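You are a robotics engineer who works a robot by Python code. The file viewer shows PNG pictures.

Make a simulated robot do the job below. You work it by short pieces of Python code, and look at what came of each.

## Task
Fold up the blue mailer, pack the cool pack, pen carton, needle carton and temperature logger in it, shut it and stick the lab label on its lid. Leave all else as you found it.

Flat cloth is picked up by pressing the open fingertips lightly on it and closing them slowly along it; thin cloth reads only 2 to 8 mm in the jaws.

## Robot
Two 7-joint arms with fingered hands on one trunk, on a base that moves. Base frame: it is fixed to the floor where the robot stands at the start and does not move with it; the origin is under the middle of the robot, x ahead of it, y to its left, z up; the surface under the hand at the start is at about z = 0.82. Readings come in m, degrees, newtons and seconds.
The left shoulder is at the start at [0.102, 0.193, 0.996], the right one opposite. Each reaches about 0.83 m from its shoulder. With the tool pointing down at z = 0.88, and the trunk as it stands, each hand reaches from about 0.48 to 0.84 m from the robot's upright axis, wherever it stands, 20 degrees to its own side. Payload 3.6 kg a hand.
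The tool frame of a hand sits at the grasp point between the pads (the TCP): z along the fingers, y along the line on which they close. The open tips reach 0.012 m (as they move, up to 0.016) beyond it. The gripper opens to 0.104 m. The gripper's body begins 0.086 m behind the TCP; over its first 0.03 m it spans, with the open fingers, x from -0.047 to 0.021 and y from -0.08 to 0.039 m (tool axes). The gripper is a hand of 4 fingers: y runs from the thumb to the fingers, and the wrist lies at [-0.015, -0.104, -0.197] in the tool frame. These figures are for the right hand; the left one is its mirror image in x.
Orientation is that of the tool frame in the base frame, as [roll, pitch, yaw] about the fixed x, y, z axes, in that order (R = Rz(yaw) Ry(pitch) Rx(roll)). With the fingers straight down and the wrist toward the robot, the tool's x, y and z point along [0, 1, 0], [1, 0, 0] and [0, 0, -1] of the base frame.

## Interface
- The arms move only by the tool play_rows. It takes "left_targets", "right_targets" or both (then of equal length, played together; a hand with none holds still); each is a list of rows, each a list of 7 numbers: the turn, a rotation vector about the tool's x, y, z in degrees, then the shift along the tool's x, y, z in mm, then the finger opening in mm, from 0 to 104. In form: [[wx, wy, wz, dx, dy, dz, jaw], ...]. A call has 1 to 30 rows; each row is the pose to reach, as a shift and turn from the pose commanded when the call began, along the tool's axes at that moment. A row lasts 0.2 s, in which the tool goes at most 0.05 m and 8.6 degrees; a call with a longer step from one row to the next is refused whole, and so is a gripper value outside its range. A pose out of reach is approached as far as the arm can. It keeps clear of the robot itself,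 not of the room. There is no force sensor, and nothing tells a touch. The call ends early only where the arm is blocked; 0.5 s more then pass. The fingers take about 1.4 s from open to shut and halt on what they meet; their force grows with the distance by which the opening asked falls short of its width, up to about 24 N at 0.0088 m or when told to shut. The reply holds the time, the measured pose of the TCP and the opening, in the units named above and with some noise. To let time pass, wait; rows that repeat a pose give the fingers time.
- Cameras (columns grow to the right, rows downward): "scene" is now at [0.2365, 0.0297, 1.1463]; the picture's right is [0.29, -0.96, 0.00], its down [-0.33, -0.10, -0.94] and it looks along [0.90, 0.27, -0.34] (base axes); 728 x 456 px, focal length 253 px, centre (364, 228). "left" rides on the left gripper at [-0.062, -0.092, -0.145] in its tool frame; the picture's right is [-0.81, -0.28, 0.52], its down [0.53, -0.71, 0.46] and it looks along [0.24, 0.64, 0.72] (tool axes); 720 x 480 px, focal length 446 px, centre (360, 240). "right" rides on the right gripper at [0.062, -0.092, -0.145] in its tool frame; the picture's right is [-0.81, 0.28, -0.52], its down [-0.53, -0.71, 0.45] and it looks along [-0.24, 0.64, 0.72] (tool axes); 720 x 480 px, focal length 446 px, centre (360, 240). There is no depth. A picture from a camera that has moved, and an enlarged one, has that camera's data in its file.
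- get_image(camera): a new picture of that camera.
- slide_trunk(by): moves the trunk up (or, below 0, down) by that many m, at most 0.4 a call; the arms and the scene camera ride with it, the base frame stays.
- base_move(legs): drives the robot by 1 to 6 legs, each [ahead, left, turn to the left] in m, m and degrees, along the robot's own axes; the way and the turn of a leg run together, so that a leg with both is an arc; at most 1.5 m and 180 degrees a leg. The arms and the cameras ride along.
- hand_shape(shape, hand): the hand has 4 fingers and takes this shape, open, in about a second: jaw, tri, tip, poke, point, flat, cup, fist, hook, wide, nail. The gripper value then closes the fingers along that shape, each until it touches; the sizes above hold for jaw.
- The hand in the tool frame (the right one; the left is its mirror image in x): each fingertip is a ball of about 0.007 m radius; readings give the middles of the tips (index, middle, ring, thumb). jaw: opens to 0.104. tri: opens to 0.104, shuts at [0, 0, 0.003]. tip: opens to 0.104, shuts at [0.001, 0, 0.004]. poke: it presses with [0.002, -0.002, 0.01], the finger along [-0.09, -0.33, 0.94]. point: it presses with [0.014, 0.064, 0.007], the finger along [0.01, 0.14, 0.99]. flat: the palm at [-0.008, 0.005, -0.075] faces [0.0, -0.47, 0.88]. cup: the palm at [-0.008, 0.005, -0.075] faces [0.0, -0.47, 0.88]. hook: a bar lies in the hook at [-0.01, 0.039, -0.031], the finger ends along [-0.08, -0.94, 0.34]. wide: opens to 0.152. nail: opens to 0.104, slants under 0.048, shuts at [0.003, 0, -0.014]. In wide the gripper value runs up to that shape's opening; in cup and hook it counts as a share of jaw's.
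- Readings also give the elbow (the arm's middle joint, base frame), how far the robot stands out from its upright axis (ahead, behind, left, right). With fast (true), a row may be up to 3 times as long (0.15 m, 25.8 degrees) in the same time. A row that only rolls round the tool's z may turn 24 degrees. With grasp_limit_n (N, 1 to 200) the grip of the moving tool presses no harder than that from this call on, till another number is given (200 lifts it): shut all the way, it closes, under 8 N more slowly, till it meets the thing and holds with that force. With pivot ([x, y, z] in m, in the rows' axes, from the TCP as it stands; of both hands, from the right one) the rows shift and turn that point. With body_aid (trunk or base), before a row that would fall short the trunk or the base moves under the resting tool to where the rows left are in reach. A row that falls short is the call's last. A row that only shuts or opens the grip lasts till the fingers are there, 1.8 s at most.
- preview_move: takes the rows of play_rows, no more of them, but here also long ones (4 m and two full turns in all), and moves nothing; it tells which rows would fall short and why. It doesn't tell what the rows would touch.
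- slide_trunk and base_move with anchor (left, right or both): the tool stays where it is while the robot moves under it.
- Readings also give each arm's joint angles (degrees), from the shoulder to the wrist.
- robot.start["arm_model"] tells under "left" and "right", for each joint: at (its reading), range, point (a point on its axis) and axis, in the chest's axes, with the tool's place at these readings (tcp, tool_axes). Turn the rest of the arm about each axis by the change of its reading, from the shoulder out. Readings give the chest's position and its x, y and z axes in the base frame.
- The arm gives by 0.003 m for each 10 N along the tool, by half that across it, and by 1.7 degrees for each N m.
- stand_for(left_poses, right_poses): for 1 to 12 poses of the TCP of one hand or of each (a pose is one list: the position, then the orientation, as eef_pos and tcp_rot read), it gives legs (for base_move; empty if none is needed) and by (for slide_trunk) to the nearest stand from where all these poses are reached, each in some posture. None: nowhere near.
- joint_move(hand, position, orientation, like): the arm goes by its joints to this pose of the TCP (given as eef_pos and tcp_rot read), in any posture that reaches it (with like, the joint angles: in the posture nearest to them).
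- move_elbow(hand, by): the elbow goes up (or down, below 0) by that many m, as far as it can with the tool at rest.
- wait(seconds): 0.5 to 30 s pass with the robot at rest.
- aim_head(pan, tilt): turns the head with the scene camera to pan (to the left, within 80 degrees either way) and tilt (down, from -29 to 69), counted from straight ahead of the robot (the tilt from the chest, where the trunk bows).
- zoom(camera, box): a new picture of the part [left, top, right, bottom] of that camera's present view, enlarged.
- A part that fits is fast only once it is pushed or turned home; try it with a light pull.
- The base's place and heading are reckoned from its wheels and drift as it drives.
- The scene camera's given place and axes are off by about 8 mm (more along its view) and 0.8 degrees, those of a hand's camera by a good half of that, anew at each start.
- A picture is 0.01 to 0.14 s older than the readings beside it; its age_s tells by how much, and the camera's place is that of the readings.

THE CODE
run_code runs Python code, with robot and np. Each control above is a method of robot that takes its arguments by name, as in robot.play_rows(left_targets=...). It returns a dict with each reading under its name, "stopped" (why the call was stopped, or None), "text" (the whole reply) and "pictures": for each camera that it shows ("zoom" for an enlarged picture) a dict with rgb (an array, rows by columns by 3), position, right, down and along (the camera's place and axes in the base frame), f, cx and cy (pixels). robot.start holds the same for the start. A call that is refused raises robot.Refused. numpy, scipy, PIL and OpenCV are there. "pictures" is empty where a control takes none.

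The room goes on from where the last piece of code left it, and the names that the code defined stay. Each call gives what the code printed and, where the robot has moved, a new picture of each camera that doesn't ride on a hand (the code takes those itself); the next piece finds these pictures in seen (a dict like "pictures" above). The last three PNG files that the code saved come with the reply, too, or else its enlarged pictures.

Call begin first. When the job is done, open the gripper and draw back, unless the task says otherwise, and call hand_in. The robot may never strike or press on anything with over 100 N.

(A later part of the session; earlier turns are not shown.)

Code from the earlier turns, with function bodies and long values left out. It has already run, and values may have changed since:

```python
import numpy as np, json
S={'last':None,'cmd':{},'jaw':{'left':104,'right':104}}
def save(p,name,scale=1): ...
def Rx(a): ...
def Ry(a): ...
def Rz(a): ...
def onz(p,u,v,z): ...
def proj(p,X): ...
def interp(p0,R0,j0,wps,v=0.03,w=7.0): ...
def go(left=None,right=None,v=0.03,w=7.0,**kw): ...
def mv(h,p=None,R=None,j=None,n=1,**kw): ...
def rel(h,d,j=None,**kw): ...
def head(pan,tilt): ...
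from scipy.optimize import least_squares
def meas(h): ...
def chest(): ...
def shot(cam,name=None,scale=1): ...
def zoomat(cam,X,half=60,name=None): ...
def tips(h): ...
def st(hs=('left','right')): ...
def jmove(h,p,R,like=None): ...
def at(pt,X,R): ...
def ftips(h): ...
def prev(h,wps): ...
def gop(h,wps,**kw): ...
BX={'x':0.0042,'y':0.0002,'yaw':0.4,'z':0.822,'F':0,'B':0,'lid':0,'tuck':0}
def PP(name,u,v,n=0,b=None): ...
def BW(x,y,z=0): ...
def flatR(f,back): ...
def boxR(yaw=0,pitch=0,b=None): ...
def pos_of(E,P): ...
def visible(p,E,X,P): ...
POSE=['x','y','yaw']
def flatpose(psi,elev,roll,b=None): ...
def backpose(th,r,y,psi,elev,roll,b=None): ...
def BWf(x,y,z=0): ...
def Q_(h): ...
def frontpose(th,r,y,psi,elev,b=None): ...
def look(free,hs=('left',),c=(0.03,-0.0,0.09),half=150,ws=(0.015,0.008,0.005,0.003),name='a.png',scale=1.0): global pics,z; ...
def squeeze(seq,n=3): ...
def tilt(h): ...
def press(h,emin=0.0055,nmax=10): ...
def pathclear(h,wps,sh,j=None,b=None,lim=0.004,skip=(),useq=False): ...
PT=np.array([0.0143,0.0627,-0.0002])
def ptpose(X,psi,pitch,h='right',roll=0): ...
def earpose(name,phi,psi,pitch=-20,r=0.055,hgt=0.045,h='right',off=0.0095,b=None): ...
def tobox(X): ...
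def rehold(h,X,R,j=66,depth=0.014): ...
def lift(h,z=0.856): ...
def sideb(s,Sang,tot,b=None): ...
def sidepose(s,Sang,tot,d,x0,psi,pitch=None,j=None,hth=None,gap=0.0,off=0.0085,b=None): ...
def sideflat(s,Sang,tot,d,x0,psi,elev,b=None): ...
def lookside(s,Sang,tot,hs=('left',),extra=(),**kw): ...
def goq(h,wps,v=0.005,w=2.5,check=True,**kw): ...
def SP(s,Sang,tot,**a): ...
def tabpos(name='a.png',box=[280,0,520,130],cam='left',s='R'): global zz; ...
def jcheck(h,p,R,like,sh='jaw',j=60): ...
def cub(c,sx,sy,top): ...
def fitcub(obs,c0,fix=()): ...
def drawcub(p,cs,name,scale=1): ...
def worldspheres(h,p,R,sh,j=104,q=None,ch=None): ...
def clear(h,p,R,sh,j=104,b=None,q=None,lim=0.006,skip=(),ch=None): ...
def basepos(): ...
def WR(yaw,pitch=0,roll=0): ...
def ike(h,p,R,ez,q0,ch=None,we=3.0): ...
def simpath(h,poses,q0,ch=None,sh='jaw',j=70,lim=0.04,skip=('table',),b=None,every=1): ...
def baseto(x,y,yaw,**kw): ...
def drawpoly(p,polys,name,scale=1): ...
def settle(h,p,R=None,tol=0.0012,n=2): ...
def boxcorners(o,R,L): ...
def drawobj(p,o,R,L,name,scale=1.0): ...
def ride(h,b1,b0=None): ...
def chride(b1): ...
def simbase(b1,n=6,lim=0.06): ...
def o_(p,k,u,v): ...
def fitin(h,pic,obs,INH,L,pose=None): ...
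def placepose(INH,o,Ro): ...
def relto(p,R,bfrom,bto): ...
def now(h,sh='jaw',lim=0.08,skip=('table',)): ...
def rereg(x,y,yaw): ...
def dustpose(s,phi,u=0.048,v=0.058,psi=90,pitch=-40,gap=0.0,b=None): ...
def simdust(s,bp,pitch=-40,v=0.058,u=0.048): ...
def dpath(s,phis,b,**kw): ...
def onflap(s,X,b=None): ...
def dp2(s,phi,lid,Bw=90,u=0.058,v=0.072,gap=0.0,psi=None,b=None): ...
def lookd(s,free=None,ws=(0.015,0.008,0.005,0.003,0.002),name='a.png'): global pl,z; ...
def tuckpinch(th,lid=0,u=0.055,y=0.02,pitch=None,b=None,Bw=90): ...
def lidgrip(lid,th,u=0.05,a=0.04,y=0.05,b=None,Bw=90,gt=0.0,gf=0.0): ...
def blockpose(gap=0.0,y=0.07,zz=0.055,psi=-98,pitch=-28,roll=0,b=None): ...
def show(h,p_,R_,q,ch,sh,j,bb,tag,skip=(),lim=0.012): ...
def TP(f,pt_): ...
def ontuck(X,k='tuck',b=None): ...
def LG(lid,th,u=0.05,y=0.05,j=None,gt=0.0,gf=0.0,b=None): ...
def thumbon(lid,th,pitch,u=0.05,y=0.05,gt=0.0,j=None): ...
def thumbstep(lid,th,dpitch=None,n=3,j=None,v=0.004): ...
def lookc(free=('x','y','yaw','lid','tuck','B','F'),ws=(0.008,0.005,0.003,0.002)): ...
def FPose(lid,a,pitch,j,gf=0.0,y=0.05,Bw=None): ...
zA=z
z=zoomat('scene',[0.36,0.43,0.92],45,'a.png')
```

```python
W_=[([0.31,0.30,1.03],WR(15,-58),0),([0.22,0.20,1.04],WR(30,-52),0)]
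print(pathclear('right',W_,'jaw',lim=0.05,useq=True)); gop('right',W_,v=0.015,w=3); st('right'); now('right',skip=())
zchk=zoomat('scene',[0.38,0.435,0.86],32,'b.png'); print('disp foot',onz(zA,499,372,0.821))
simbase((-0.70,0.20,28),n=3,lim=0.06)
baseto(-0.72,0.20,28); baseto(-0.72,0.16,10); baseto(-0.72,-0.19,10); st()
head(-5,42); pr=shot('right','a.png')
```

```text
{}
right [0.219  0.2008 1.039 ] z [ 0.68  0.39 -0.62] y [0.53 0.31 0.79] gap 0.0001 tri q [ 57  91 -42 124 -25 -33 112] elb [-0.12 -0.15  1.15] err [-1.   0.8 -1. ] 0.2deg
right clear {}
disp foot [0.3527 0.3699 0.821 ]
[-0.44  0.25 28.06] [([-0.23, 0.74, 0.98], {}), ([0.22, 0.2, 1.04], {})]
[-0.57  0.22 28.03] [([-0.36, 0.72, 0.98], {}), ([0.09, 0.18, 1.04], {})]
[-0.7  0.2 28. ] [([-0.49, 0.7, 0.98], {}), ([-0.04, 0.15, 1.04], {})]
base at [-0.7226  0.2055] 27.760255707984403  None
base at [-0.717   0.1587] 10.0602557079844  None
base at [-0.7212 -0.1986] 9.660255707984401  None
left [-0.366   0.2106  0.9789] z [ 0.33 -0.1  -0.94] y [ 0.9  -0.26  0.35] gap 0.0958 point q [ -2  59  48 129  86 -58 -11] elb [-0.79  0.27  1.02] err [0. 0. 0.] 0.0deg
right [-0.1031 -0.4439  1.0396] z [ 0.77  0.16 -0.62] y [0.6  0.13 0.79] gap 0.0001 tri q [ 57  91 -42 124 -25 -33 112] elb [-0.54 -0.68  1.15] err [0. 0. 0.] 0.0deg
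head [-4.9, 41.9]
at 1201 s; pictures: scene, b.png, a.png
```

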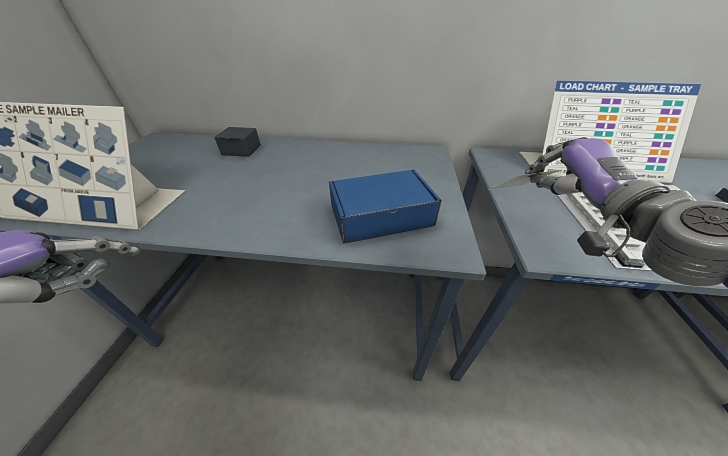

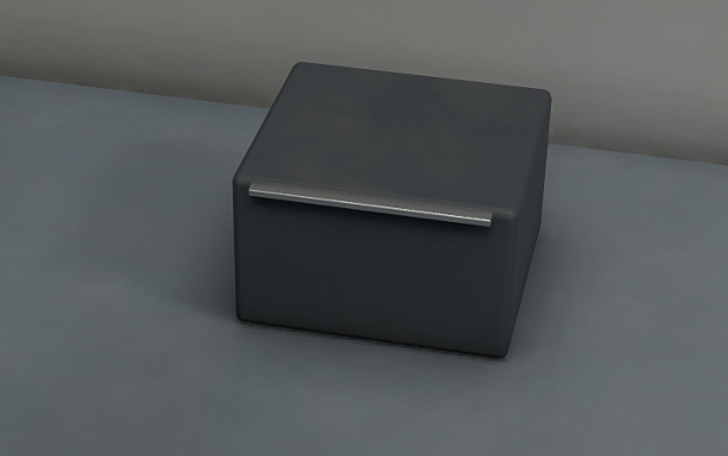

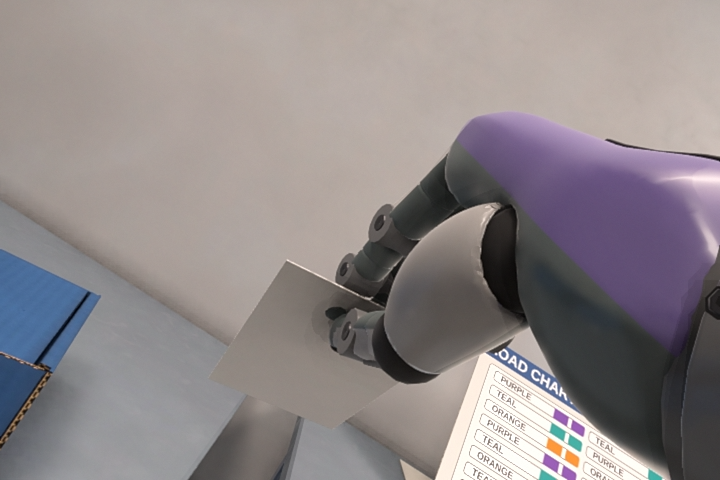

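```python
look(POSE,hs=(),name=None,c=(0,0,0.06),half=60,ws=(0.02,0.012,0.008,0.005,0.003))
gop('right',[([-0.13,-0.26,1.03],boxR(0,-62),0)],v=0.02,w=4); st('right')
baseto(-0.62,-0.20,10); st()
W_=[(BW(-0.045,-0.02,0.18),boxR(0,-70),0)]
print(prev('right',W_+[(BW(-0.045,-0.02,0.105),boxR(0,-72),0)]))
simpath('right',[x[:2] for x in interp(*S['cmd']['right'],0,W_+[(BW(-0.045,-0.02,0.105),boxR(0,-72))],0.03,8)],Q_('right'),lim=0.03,skip=(),j=0);
```

```text
fit {'x': 0.026, 'y': -0.167, 'yaw': 20.3} sd [0.1 0.1 0.1] n 533 med 0.29
right [-0.1303 -0.259   1.0304] z [ 0.83  0.31 -0.47] y [0.44 0.16 0.88] gap 0.0001 tri q [ 61  59 -47 130 -32 -47  87] elb [-0.47 -0.61  1.01] err [-0.3  1.   0.4] 0.2deg
base at [-0.6191 -0.198 ] 10.160255707984401  None
left [-0.2662  0.2112  0.9799] z [ 0.33 -0.09 -0.94] y [ 0.9  -0.26  0.34] gap 0.0958 point q [ -2  59  48 129  86 -58 -11] elb [-0.69  0.27  1.02] err [0. 0. 0.] 0.0deg
right [-0.0268 -0.2572  1.0298] z [ 0.83  0.31 -0.47] y [0.44 0.17 0.88] gap 0.0001 tri q [ 60  59 -47 130 -33 -47  88] elb [-0.36 -0.61  1.  ] err [0. 0. 0.] 0.0deg
[6 rows] every row is in reach
[-0.02 -0.24  1.02] [ 59  54 -48 127 -40 -46  89] e0/0 el [-0.36 -0.59  0.98] d0.32 {}
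[-0.02 -0.22  1.01] [ 58  49 -49 123 -47 -46  91] e0/0 el [-0.35 -0.57  0.96] d0.34 {}
[-0.01 -0.2   1.  ] [ 58  44 -50 118 -55 -45  94] e0/0 el [-0.35 -0.55  0.94] d0.36 {}
[-0.01 -0.2   0.98] [ 55  42 -51 115 -63 -44 100] e0/0 el [-0.36 -0.54  0.93] d0.37 {}
[-0.01 -0.2   0.95] [ 54  41 -52 111 -71 -44 107] e0/0 el [-0.36 -0.54  0.93] d0.39 {'F:thumb': 26, 'lid:thumb': 28, 'tuck:thumb': 29}
[-0.01 -0.2   0.93] [ 52  40 -53 106 -78 -45 114] e0/0 el [-0.37 -0.53  0.92] d0.41 {'F:thumb': 1, 'lid:thumb': 3, 'tuck:thumb': 4, 'lid:thumbtip': 7}
at 1205 s; pictures: scene, 1792_zoom.png
```

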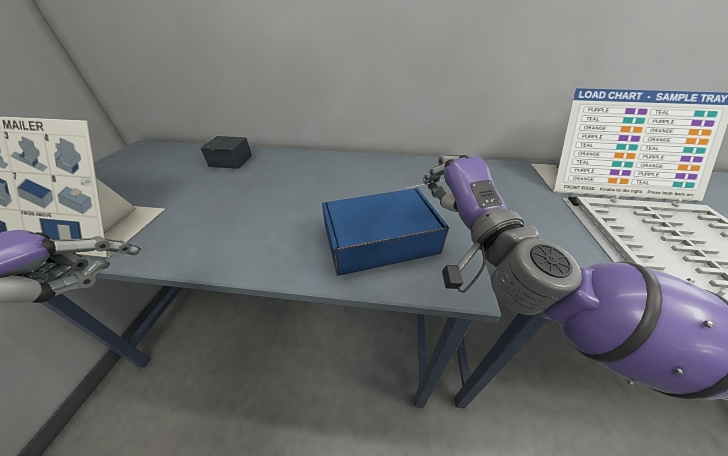

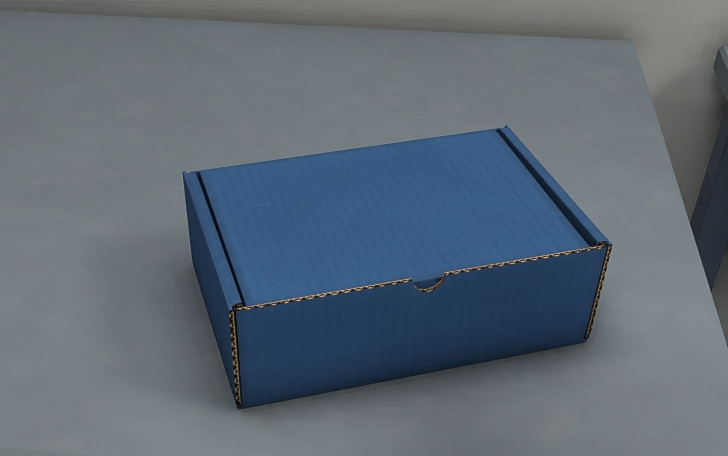

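```python
gop('right',[(BW(-0.045,-0.02,0.17),boxR(0,-70),0)],v=0.015,w=3); st('right')
def LP(X,psi=-70,pitch=-30):
    R=boxR(psi,pitch); return at(PT*[-1,1,1],X,R),R
pl_,Rl_=LP(BW(0.04,0.15,0.16))
print(prev('left',[(pl_,Rl_,104)]),pathclear('left',[(pl_,Rl_,104)],'point',lim=0.04,useq=True))
gop('left',[(pl_,Rl_,104)],v=0.025,w=5); st('left')
look(POSE,hs=('left','right'),name=None,c=(0,0,0.1),half=70,ws=(0.01,0.006,0.004,0.002))
POS0=meas('right'); PIC0=pics
save(pics[0],'a.png',1.4); save(pics[1],'b.png',1.4); save(pics[2],'c.png',1.4)
```

```text
right [-0.0108 -0.201   0.9928] z [ 0.88  0.33 -0.35] y [0.32 0.12 0.94] gap 0.0001 tri q [ 56  43 -50 117 -57 -44  95] elb [-0.35 -0.54  0.94] err [-1.6  0.4  0.8] 0.3deg
[11 rows] every row is in reach {}
left [-0.0125  0.0399  0.9518] z [ 0.33 -0.38 -0.87] y [ 0.56 -0.66  0.5 ] gap 0.0958 point q [-61 131  77  79 160 -30 -78] elb [-0.4   0.26  1.14] err [0.1 1.7 1.3] 0.3deg
fit {'x': 0.0256, 'y': -0.1666, 'yaw': 20.6} sd [0.1 0.1 0. ] n 835 med 0.31
at 1210 s; pictures: scene, a.png, b.png, c.png
```

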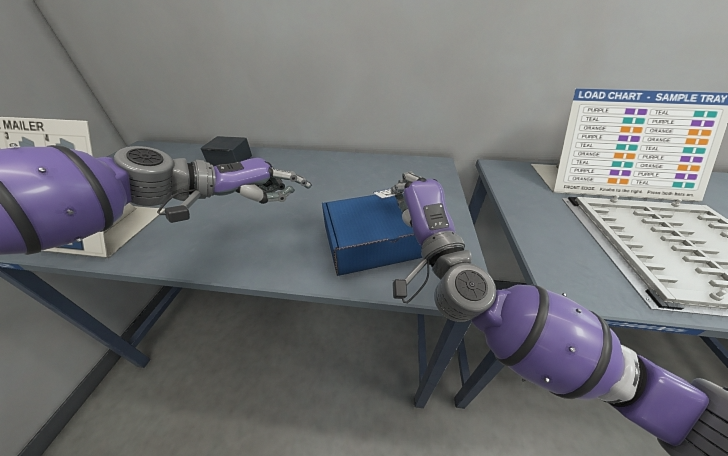

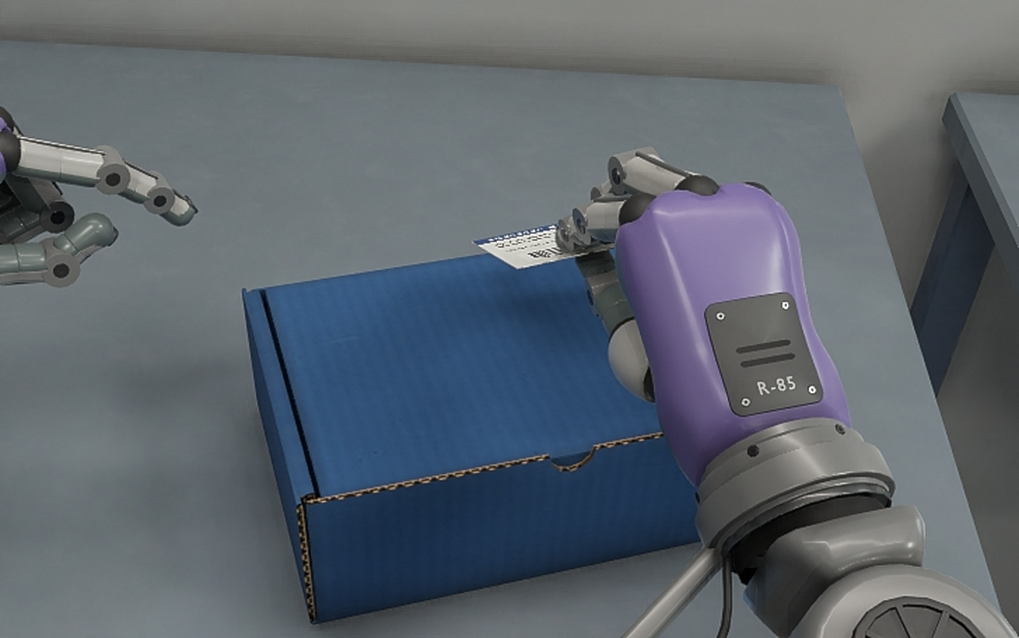

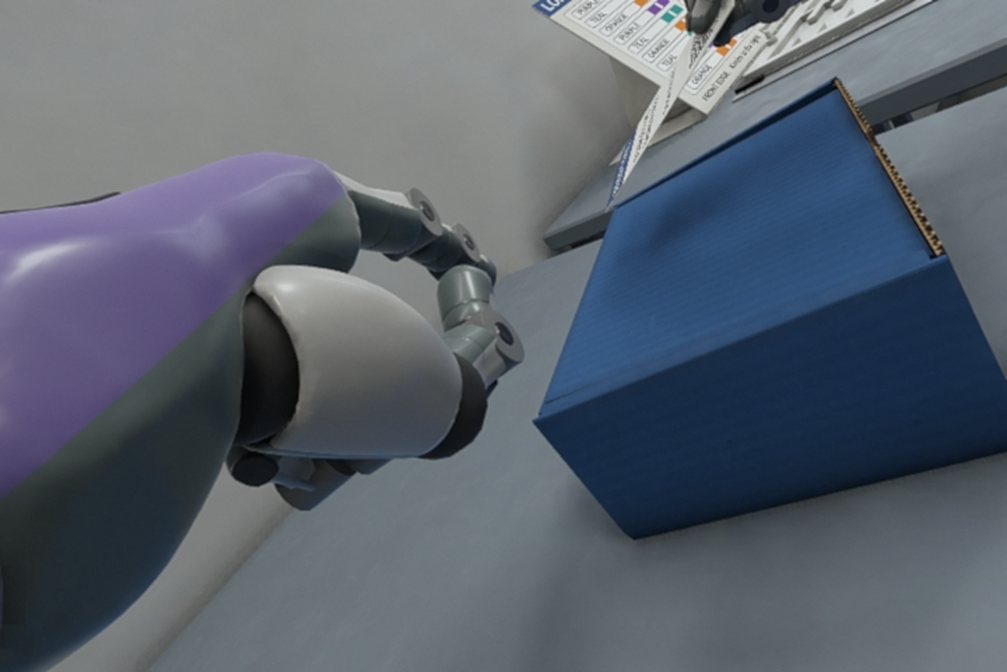

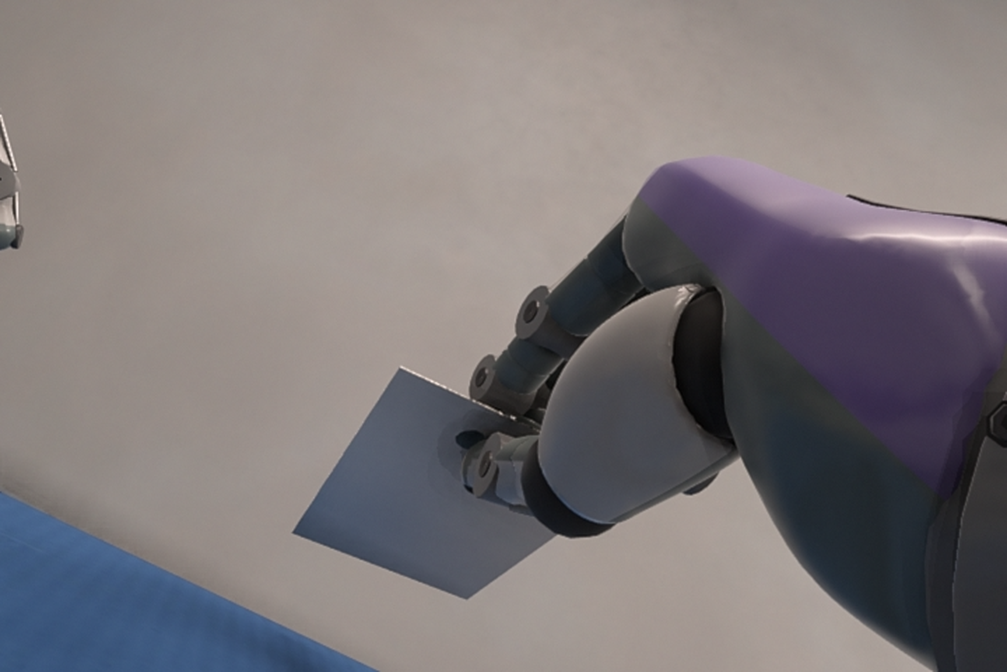

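```python
src='''
LL,LW=0.115,0.076
def labpts(x):
    R=Rz(x[3])@Ry(x[4])@Rx(x[5]); return {k:x[:3]+R@[a*LL/2,b*LW/2,0] for k,(a,b) in {'nl':(-1,1),'nr':(-1,-1),'fr':(1,-1),'fl':(1,1)}.items()},R
def fitlab(obs,x0):
    def f(x):
        P,_=labpts(x); return np.concatenate([(proj(p,P[k])-np.array(uv))*((P[k]-p['position'])@p['along'])/p['f']*1000 for p,k,uv in obs]+[(x-x0)*[1,1,1,.005,.005,.005]])
    s=least_squares(f,x0,x_scale=[.001,.001,.001,1,1,1]); x=s.x; P,R=labpts(x)
    print('label centre',tobox(x[:3]).round(4),'yaw %.1f droop %.1f roll %.1f'%(x[3]-BX['yaw'],x[4],x[5]),'res mm',np.linalg.norm(s.fun[:-6].reshape(-1,2),axis=1).round(1))
    print({k:tobox(v).round(4).tolist() for k,v in P.items()}); return x
'''
open('lib11.py','a').write(src); exec(src)
s_=1/1.4; sc,lc,rc=PIC0
obs=[(rc,'nl',(401,367)),(rc,'fl',(293,532)),(rc,'fr',(467,599)),(sc,'nl',(517,269)),(sc,'fl',(473,241))]
XL=fitlab([(p,k,np.array(uv)*s_) for p,k,uv in obs],np.r_[BW(0,-0.02,0.15),BX['yaw'],20,0])
P,RLb=labpts(XL); p_,R_=POS0; LIN=(R_.T@(XL[:3]-p_),R_.T@RLb); print(LIN[0],LIN[1].round(2))
print('tips on label',((tips('right')-XL[:3])@RLb).round(4))
drawpoly(lc,[np.array(list(P.values()))],'b.png',1.4); drawpoly(rc,[np.array(list(P.values()))],'c.png',1.4)
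ql=jcheck('left',*LP(BW(0.04,0.2,0.17),psi=-60),[80,45,-30,80,95,-65,-40],sh='point')
```

```text
label centre [-0.0081 -0.0243  0.15  ] yaw -6.3 droop 27.1 roll -6.8 res mm [0.3 0.3 0.4 0.4 0.6]
{'nl': [-0.0569, 0.019, 0.1722], 'nr': [-0.0612, -0.0565, 0.1802], 'fr': [0.0407, -0.0677, 0.1279], 'fl': [0.0449, 0.0078, 0.1199]}
[-0.0051 -0.0063  0.0434] [[-0.1   0.99  0.07]
 [-0.12 -0.08  0.99]
 [ 0.99  0.09  0.13]]
tips on label [[-0.041   0.0097  0.0045]
 [-0.0419 -0.0072  0.0059]
 [-0.1061 -0.0302 -0.0131]
 [-0.0414  0.0018 -0.0058]]
goal [ 71.  45. -28.  92.  89. -51. -34.] 0.0
    [-0.01  0.04  0.95] [-0.4   0.26  1.14] {}
    [-0.05  0.21  1.  ] [-0.47  0.3   1.19] {}
    [-0.12  0.34  1.02] [-0.56  0.32  1.19] {}
    [-0.18  0.38  0.99] [-0.61  0.32  1.14] {}
    [-0.18  0.34  0.93] [-0.61  0.31  1.06] {}
    [-0.11  0.23  0.91] [-0.55  0.28  1.  ] {}
    [-0.04  0.08  0.96] [-0.45  0.24  0.99] {}
at 1210 s; pictures: b.png, c.png
```

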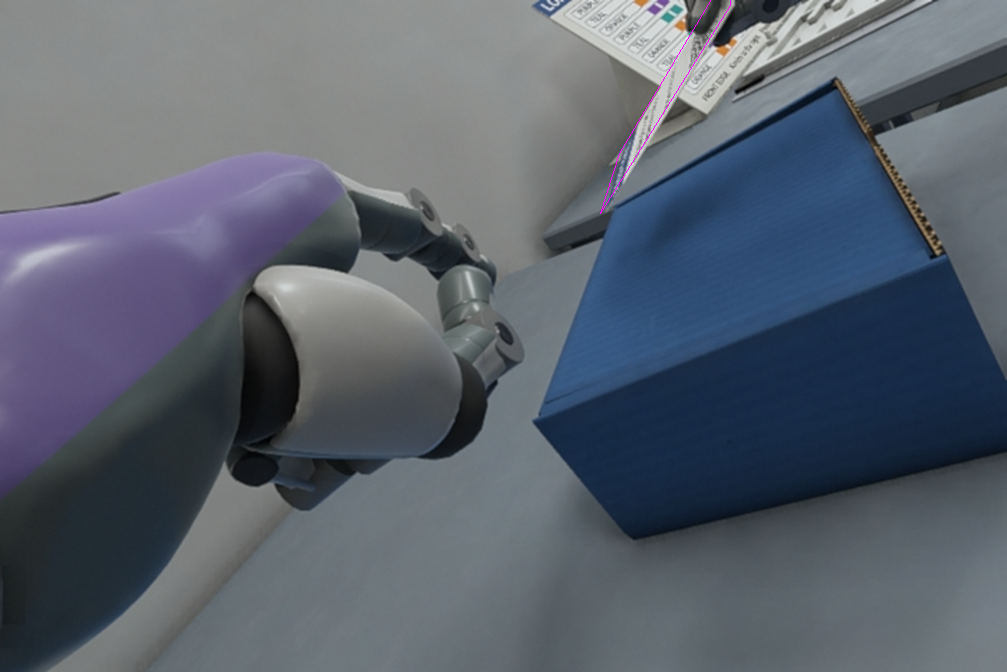

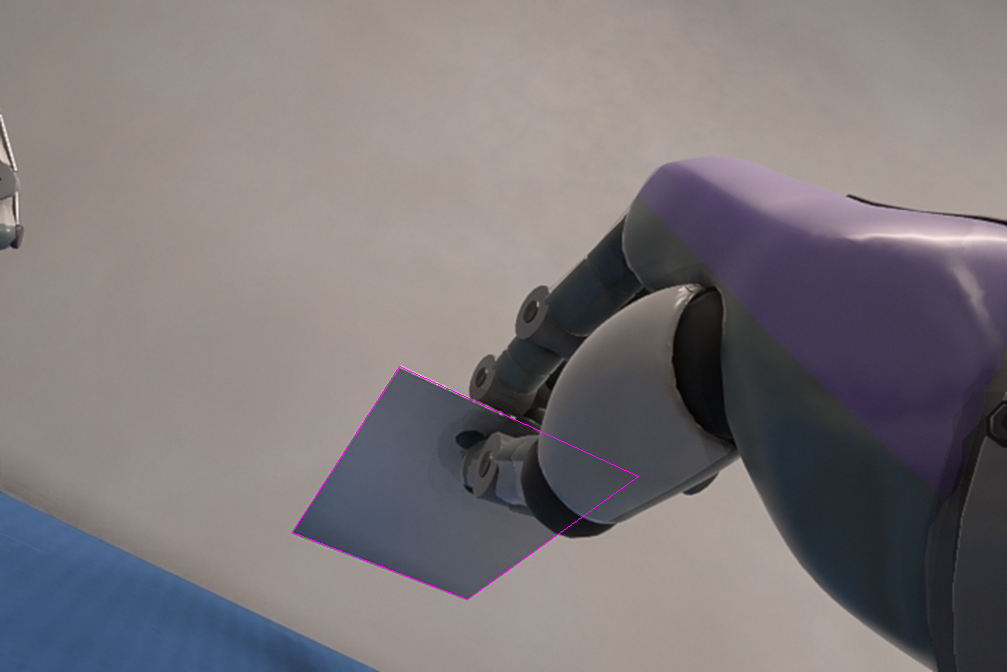

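```python
jmove('left',*LP(BW(0.04,0.2,0.17),psi=-60),ql); st('left')
ZL=0.0825  # lid top above BX z near the back
print('lid z',tobox(PP('lid',0.025,0,-0.001)),tobox(PP('lid',0.14,0,-0.001)))
def labpose(droop,gap=0.0,xf=0.058,yc=-0.0195):
    Ro=Rz(BX['yaw'])@Ry(droop); far=BW(xf,yc,0.0836+gap); return placepose(LIN,far-Ro@[LL/2,0,0],Ro)
q=Q_('right')
for d in (20,17,15,13,11):
    p_,R_=labpose(d); q=show('right',p_,R_,q,chest(),'jaw',0,BX,'droop %d'%d,lim=0.02)
print(prev('right',[labpose(17,0.02),labpose(15,0.0)]))
```

```text
jmove  None
left [-0.0395  0.0791  0.9608] z [ 0.38 -0.32 -0.87] y [ 0.67 -0.55  0.5 ] gap 0.0958 point q [ 71  45 -27  92  89 -52 -33] elb [-0.45  0.24  0.99] err [0. 0. 0.] 0.0deg
lid z [0.0561 0.     0.0836] [-0.0589  0.      0.0819]
droop 20 [-0.002 -0.197  0.941] [ 56  40 -56 102 -86 -47 129] e0 el [-0.36 -0.53  0.93] wr [-0.19 -0.29  0.88] d0.42 {'F:thumb': 9, 'lid:thumb': 12, 'tuck:thumb': 12}
droop 17 [-0.004 -0.198  0.936] [ 56  39 -58  99 -92 -50 134] e0 el [-0.36 -0.53  0.92] wr [-0.19 -0.29  0.87] d0.43 {'F:thumb': 2, 'lid:thumb': 5, 'tuck:thumb': 6, 'table:wrist': 14, 'lid:thumbtip': 16}
droop 15 [-0.005 -0.198  0.933] [ 56  39 -59  97 -96 -52 137] e0 el [-0.35 -0.52  0.92] wr [-0.19 -0.29  0.86] d0.44 {'F:thumb': -2, 'lid:thumb': 2, 'tuck:thumb': 2, 'table:wrist': 4, 'lid:thumbtip': 13}
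droop 13 [-0.006 -0.198  0.93 ] [ 56  38 -60  95 -99 -54 140] e0 el [-0.35 -0.52  0.92] wr [-0.19 -0.29  0.84] d0.45 {'table:wrist': -9, 'F:thumb': -5, 'lid:thumb': -3, 'tuck:thumb': -3, 'lid:thumbtip': 10}
droop 11 [-0.007 -0.199  0.926] [  57   37  -61   92 -102  -57  143] e0 el [-0.35 -0.51  0.92] wr [-0.19 -0.29  0.83] d0.46 {'table:wrist': -26, 'F:thumb': -9, 'lid:thumb': -8, 'tuck:thumb': -7, 'lid:thumbtip': 6}
[3 rows] every row is in reach
at 1214 s; pictures: scene
```

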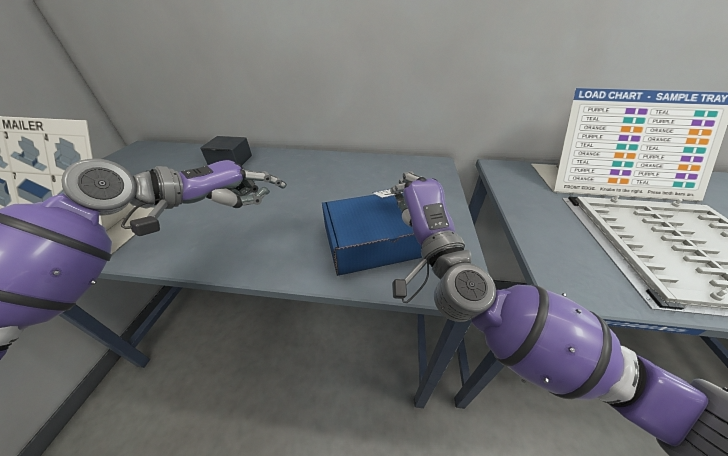

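```python
st()
import inspect
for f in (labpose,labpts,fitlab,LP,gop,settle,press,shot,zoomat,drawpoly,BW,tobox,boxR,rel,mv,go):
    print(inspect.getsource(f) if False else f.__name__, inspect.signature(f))
print(BX, LIN, XL, LL, LW)
p1=shot('right','r0',1.5); p2=shot('left','l0',1.5); p3=shot('scene','s0',1.5)
```

```text
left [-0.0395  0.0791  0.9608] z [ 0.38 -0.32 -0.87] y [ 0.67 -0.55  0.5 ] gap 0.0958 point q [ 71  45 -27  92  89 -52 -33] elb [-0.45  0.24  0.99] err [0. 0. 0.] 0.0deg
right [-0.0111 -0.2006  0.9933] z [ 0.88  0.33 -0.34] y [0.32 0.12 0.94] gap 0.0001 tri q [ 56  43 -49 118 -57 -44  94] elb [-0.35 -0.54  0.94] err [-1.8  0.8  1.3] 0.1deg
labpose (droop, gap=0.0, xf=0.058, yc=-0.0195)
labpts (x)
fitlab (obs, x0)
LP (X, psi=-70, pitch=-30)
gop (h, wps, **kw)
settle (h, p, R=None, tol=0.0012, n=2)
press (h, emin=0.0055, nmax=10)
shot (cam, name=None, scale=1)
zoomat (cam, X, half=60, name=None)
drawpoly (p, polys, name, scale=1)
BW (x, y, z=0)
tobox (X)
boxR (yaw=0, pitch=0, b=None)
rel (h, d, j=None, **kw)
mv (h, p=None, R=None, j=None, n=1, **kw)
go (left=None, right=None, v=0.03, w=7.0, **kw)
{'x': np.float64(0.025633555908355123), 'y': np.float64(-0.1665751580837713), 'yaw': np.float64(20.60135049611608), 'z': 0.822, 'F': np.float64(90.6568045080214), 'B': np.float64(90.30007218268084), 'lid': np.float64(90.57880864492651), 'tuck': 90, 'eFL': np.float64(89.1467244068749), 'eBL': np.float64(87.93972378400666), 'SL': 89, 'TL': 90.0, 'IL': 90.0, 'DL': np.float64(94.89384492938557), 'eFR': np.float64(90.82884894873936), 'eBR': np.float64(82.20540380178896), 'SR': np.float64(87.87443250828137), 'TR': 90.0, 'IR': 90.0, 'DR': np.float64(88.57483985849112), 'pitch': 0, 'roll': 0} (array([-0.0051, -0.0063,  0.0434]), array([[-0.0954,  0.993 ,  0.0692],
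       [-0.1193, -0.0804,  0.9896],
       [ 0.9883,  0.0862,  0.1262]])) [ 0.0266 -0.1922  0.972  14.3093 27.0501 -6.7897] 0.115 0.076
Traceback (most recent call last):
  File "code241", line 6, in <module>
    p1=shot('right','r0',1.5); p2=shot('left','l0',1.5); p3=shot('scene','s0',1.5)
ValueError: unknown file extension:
at 1214 s; pictures: none, as the robot has not moved
```

```python
p1=shot('right','r0.png',1.5); p2=shot('left','l0.png',1.5); p3=shot('scene','s0.png',1.5)
for d in (17,18,20,22):
    p,R=labpose(d,0.0); print(d,tobox(p),np.round(R,3).tolist())
print(np.round([tobox(x) for x in labpts(XL).values()],4) if isinstance(labpts(XL),dict) else labpts(XL))
```

```text
17 [-0.0388 -0.0187  0.1144] [[-0.416, 0.192, 0.889], [0.905, -0.014, 0.426], [0.094, 0.981, -0.168]]
18 [-0.0383 -0.0187  0.1161] [[-0.414, 0.208, 0.886], [0.905, -0.008, 0.425], [0.095, 0.978, -0.185]]
20 [-0.0371 -0.0187  0.1194] [[-0.411, 0.24, 0.879], [0.906, 0.004, 0.423], [0.098, 0.971, -0.219]]
22 [-0.0358 -0.0187  0.1227] [[-0.408, 0.272, 0.872], [0.908, 0.016, 0.42], [0.1, 0.962, -0.253]]
({'nl': array([-0.0344, -0.1688,  0.9942]), 'nr': array([-0.0117, -0.2409,  1.0022]), 'fr': array([ 0.0875, -0.2156,  0.9499]), 'fl': array([ 0.0649, -0.1435,  0.9419])}, array([[ 0.863 , -0.2975,  0.4084],
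       [ 0.2201,  0.9489,  0.2262],
       [-0.4548, -0.1053,  0.8844]]))
at 1214 s; pictures: r0.png, l0.png, s0.png
```

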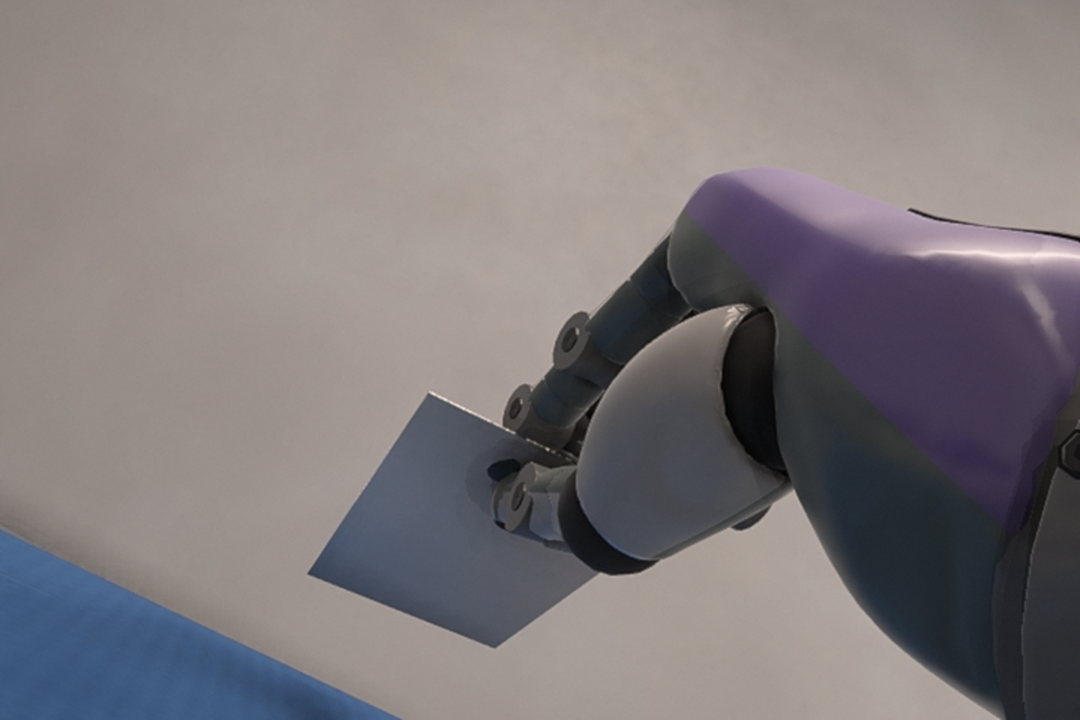

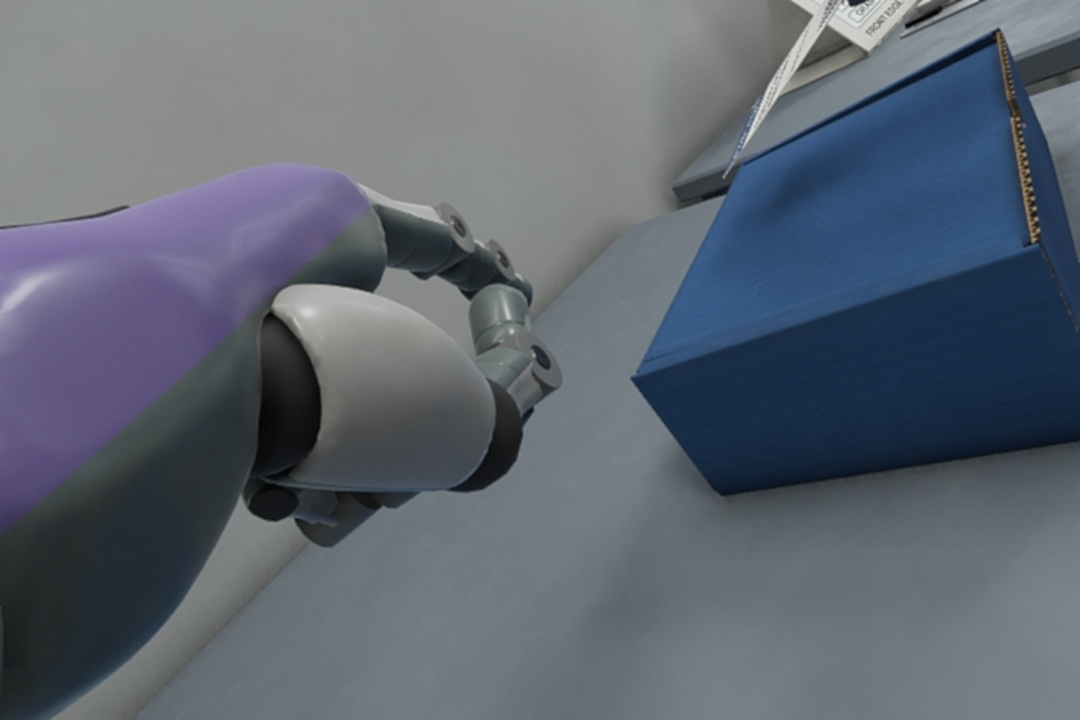

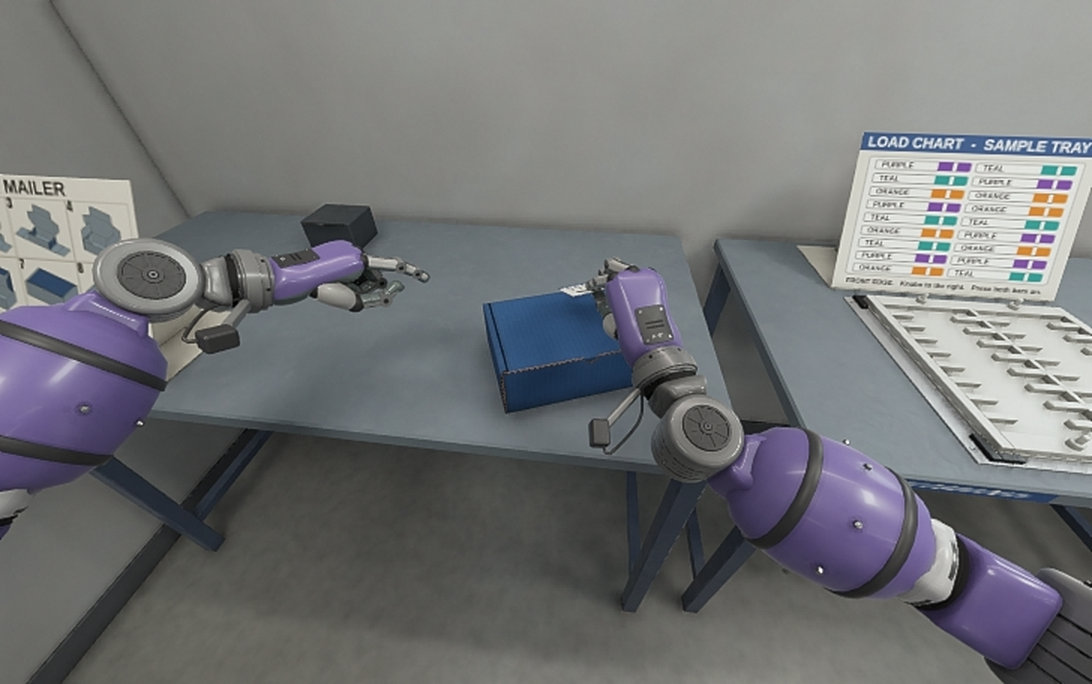

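```python
p,R=labpose(20,0.035)
r=gop('right',[(p,R,None)],v=0.02,w=4) if False else None
try:
    mv('right',p,R,v=0.02,w=4)
except Exception as e: print('E',repr(e))
st()
p,R=labpose(20,0.015)
mv('right',p,R,v=0.012,w=4); settle('right',p,R)
st()
p1=shot('right','r0.png',1.5); p2=shot('left','l0.png',1.5); p3=zoomat('scene',BW(0,0,0.085),70,'s0.png')
```

```text
left [-0.0394  0.0793  0.9611] z [ 0.38 -0.32 -0.87] y [ 0.67 -0.55  0.5 ] gap 0.0958 point q [ 71  45 -27  92  89 -52 -33] elb [-0.45  0.24  0.99] err [0.2 0.3 0.3] 0.1deg
right [-0.0043 -0.1983  0.976 ] z [ 0.88  0.42 -0.22] y [0.24 0.   0.97] gap 0.0001 tri q [ 52  39 -47 109 -80 -40 120] elb [-0.37 -0.53  0.92] err [-1.8 -1.2 -0.4] 0.2deg
left [-0.0394  0.0793  0.961 ] z [ 0.38 -0.32 -0.87] y [ 0.67 -0.55  0.5 ] gap 0.0958 point q [ 71  45 -27  92  89 -52 -33] elb [-0.45  0.24  0.99] err [0.2 0.3 0.2] 0.1deg
right [-0.0032 -0.1975  0.9567] z [ 0.88  0.42 -0.22] y [0.24 0.   0.97] gap 0.0001 tri q [ 52  38 -48 106 -85 -41 125] elb [-0.37 -0.53  0.91] err [-0.7 -0.4  0.3] 0.2deg
at 1216 s; pictures: scene, r0.png, l0.png, s0.png
```

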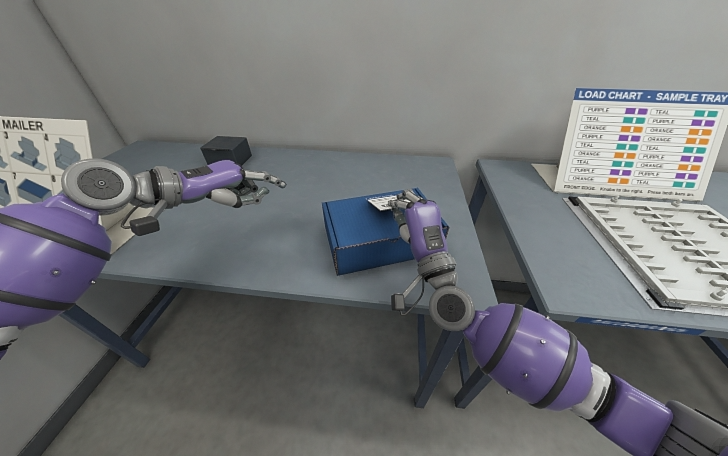

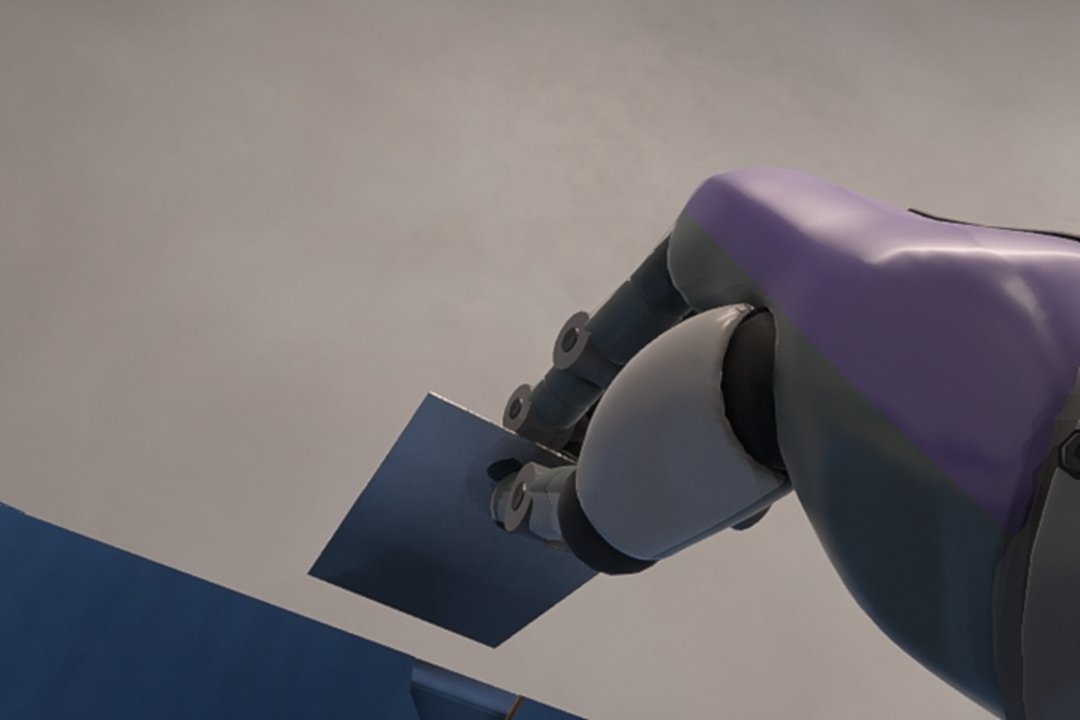

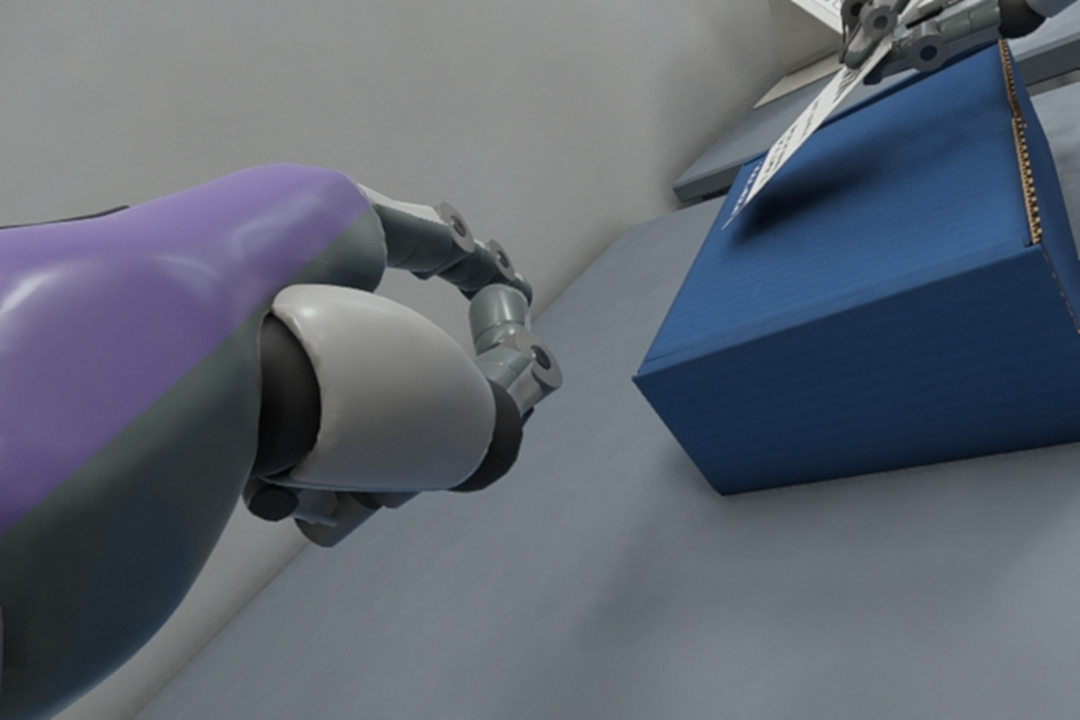

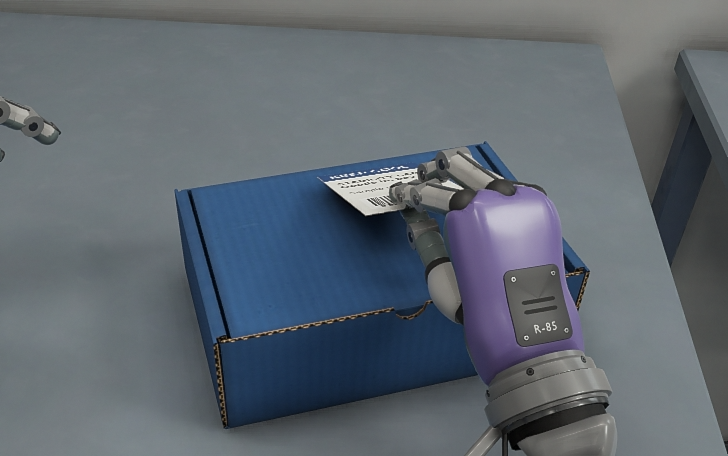

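```python
def labnow():
    p,R=meas('right')[:2]
    c=p+R@LIN[0]; A=R@LIN[1]
    return c,A
c,A=labnow()
cs=[c+A@np.array([sx*LL/2,sy*LW/2,0]) for sx,sy in ((-1,1),(-1,-1),(1,-1),(1,1))]
print(np.round([tobox(x) for x in cs],4))
lid=[BW(-0.0795,0.114,0.082),BW(-0.0795,-0.114,0.082),BW(0.0795,-0.114,0.0836),BW(0.0795,0.114,0.0836)]
tg=[BW(0.001+sx*LL/2,-0.0195+sy*LW/2,0.083) for sx,sy in ((-1,1),(-1,-1),(1,-1),(1,1))]
p2=zoomat('left',BW(0,-0.02,0.09),150,'tmp.png')
for pp,n in ((p1,'r0.png'),(p2,'l0.png'),(p3,'s0.png')):
    drawpoly(pp,[cs,lid,tg],n,1.5)
```

```text
[[-0.0508  0.0184  0.1383]
 [-0.0509 -0.0576  0.1382]
 [ 0.0571 -0.0576  0.0986]
 [ 0.0571  0.0184  0.0987]]
at 1216 s; pictures: r0.png, l0.png, s0.png
```

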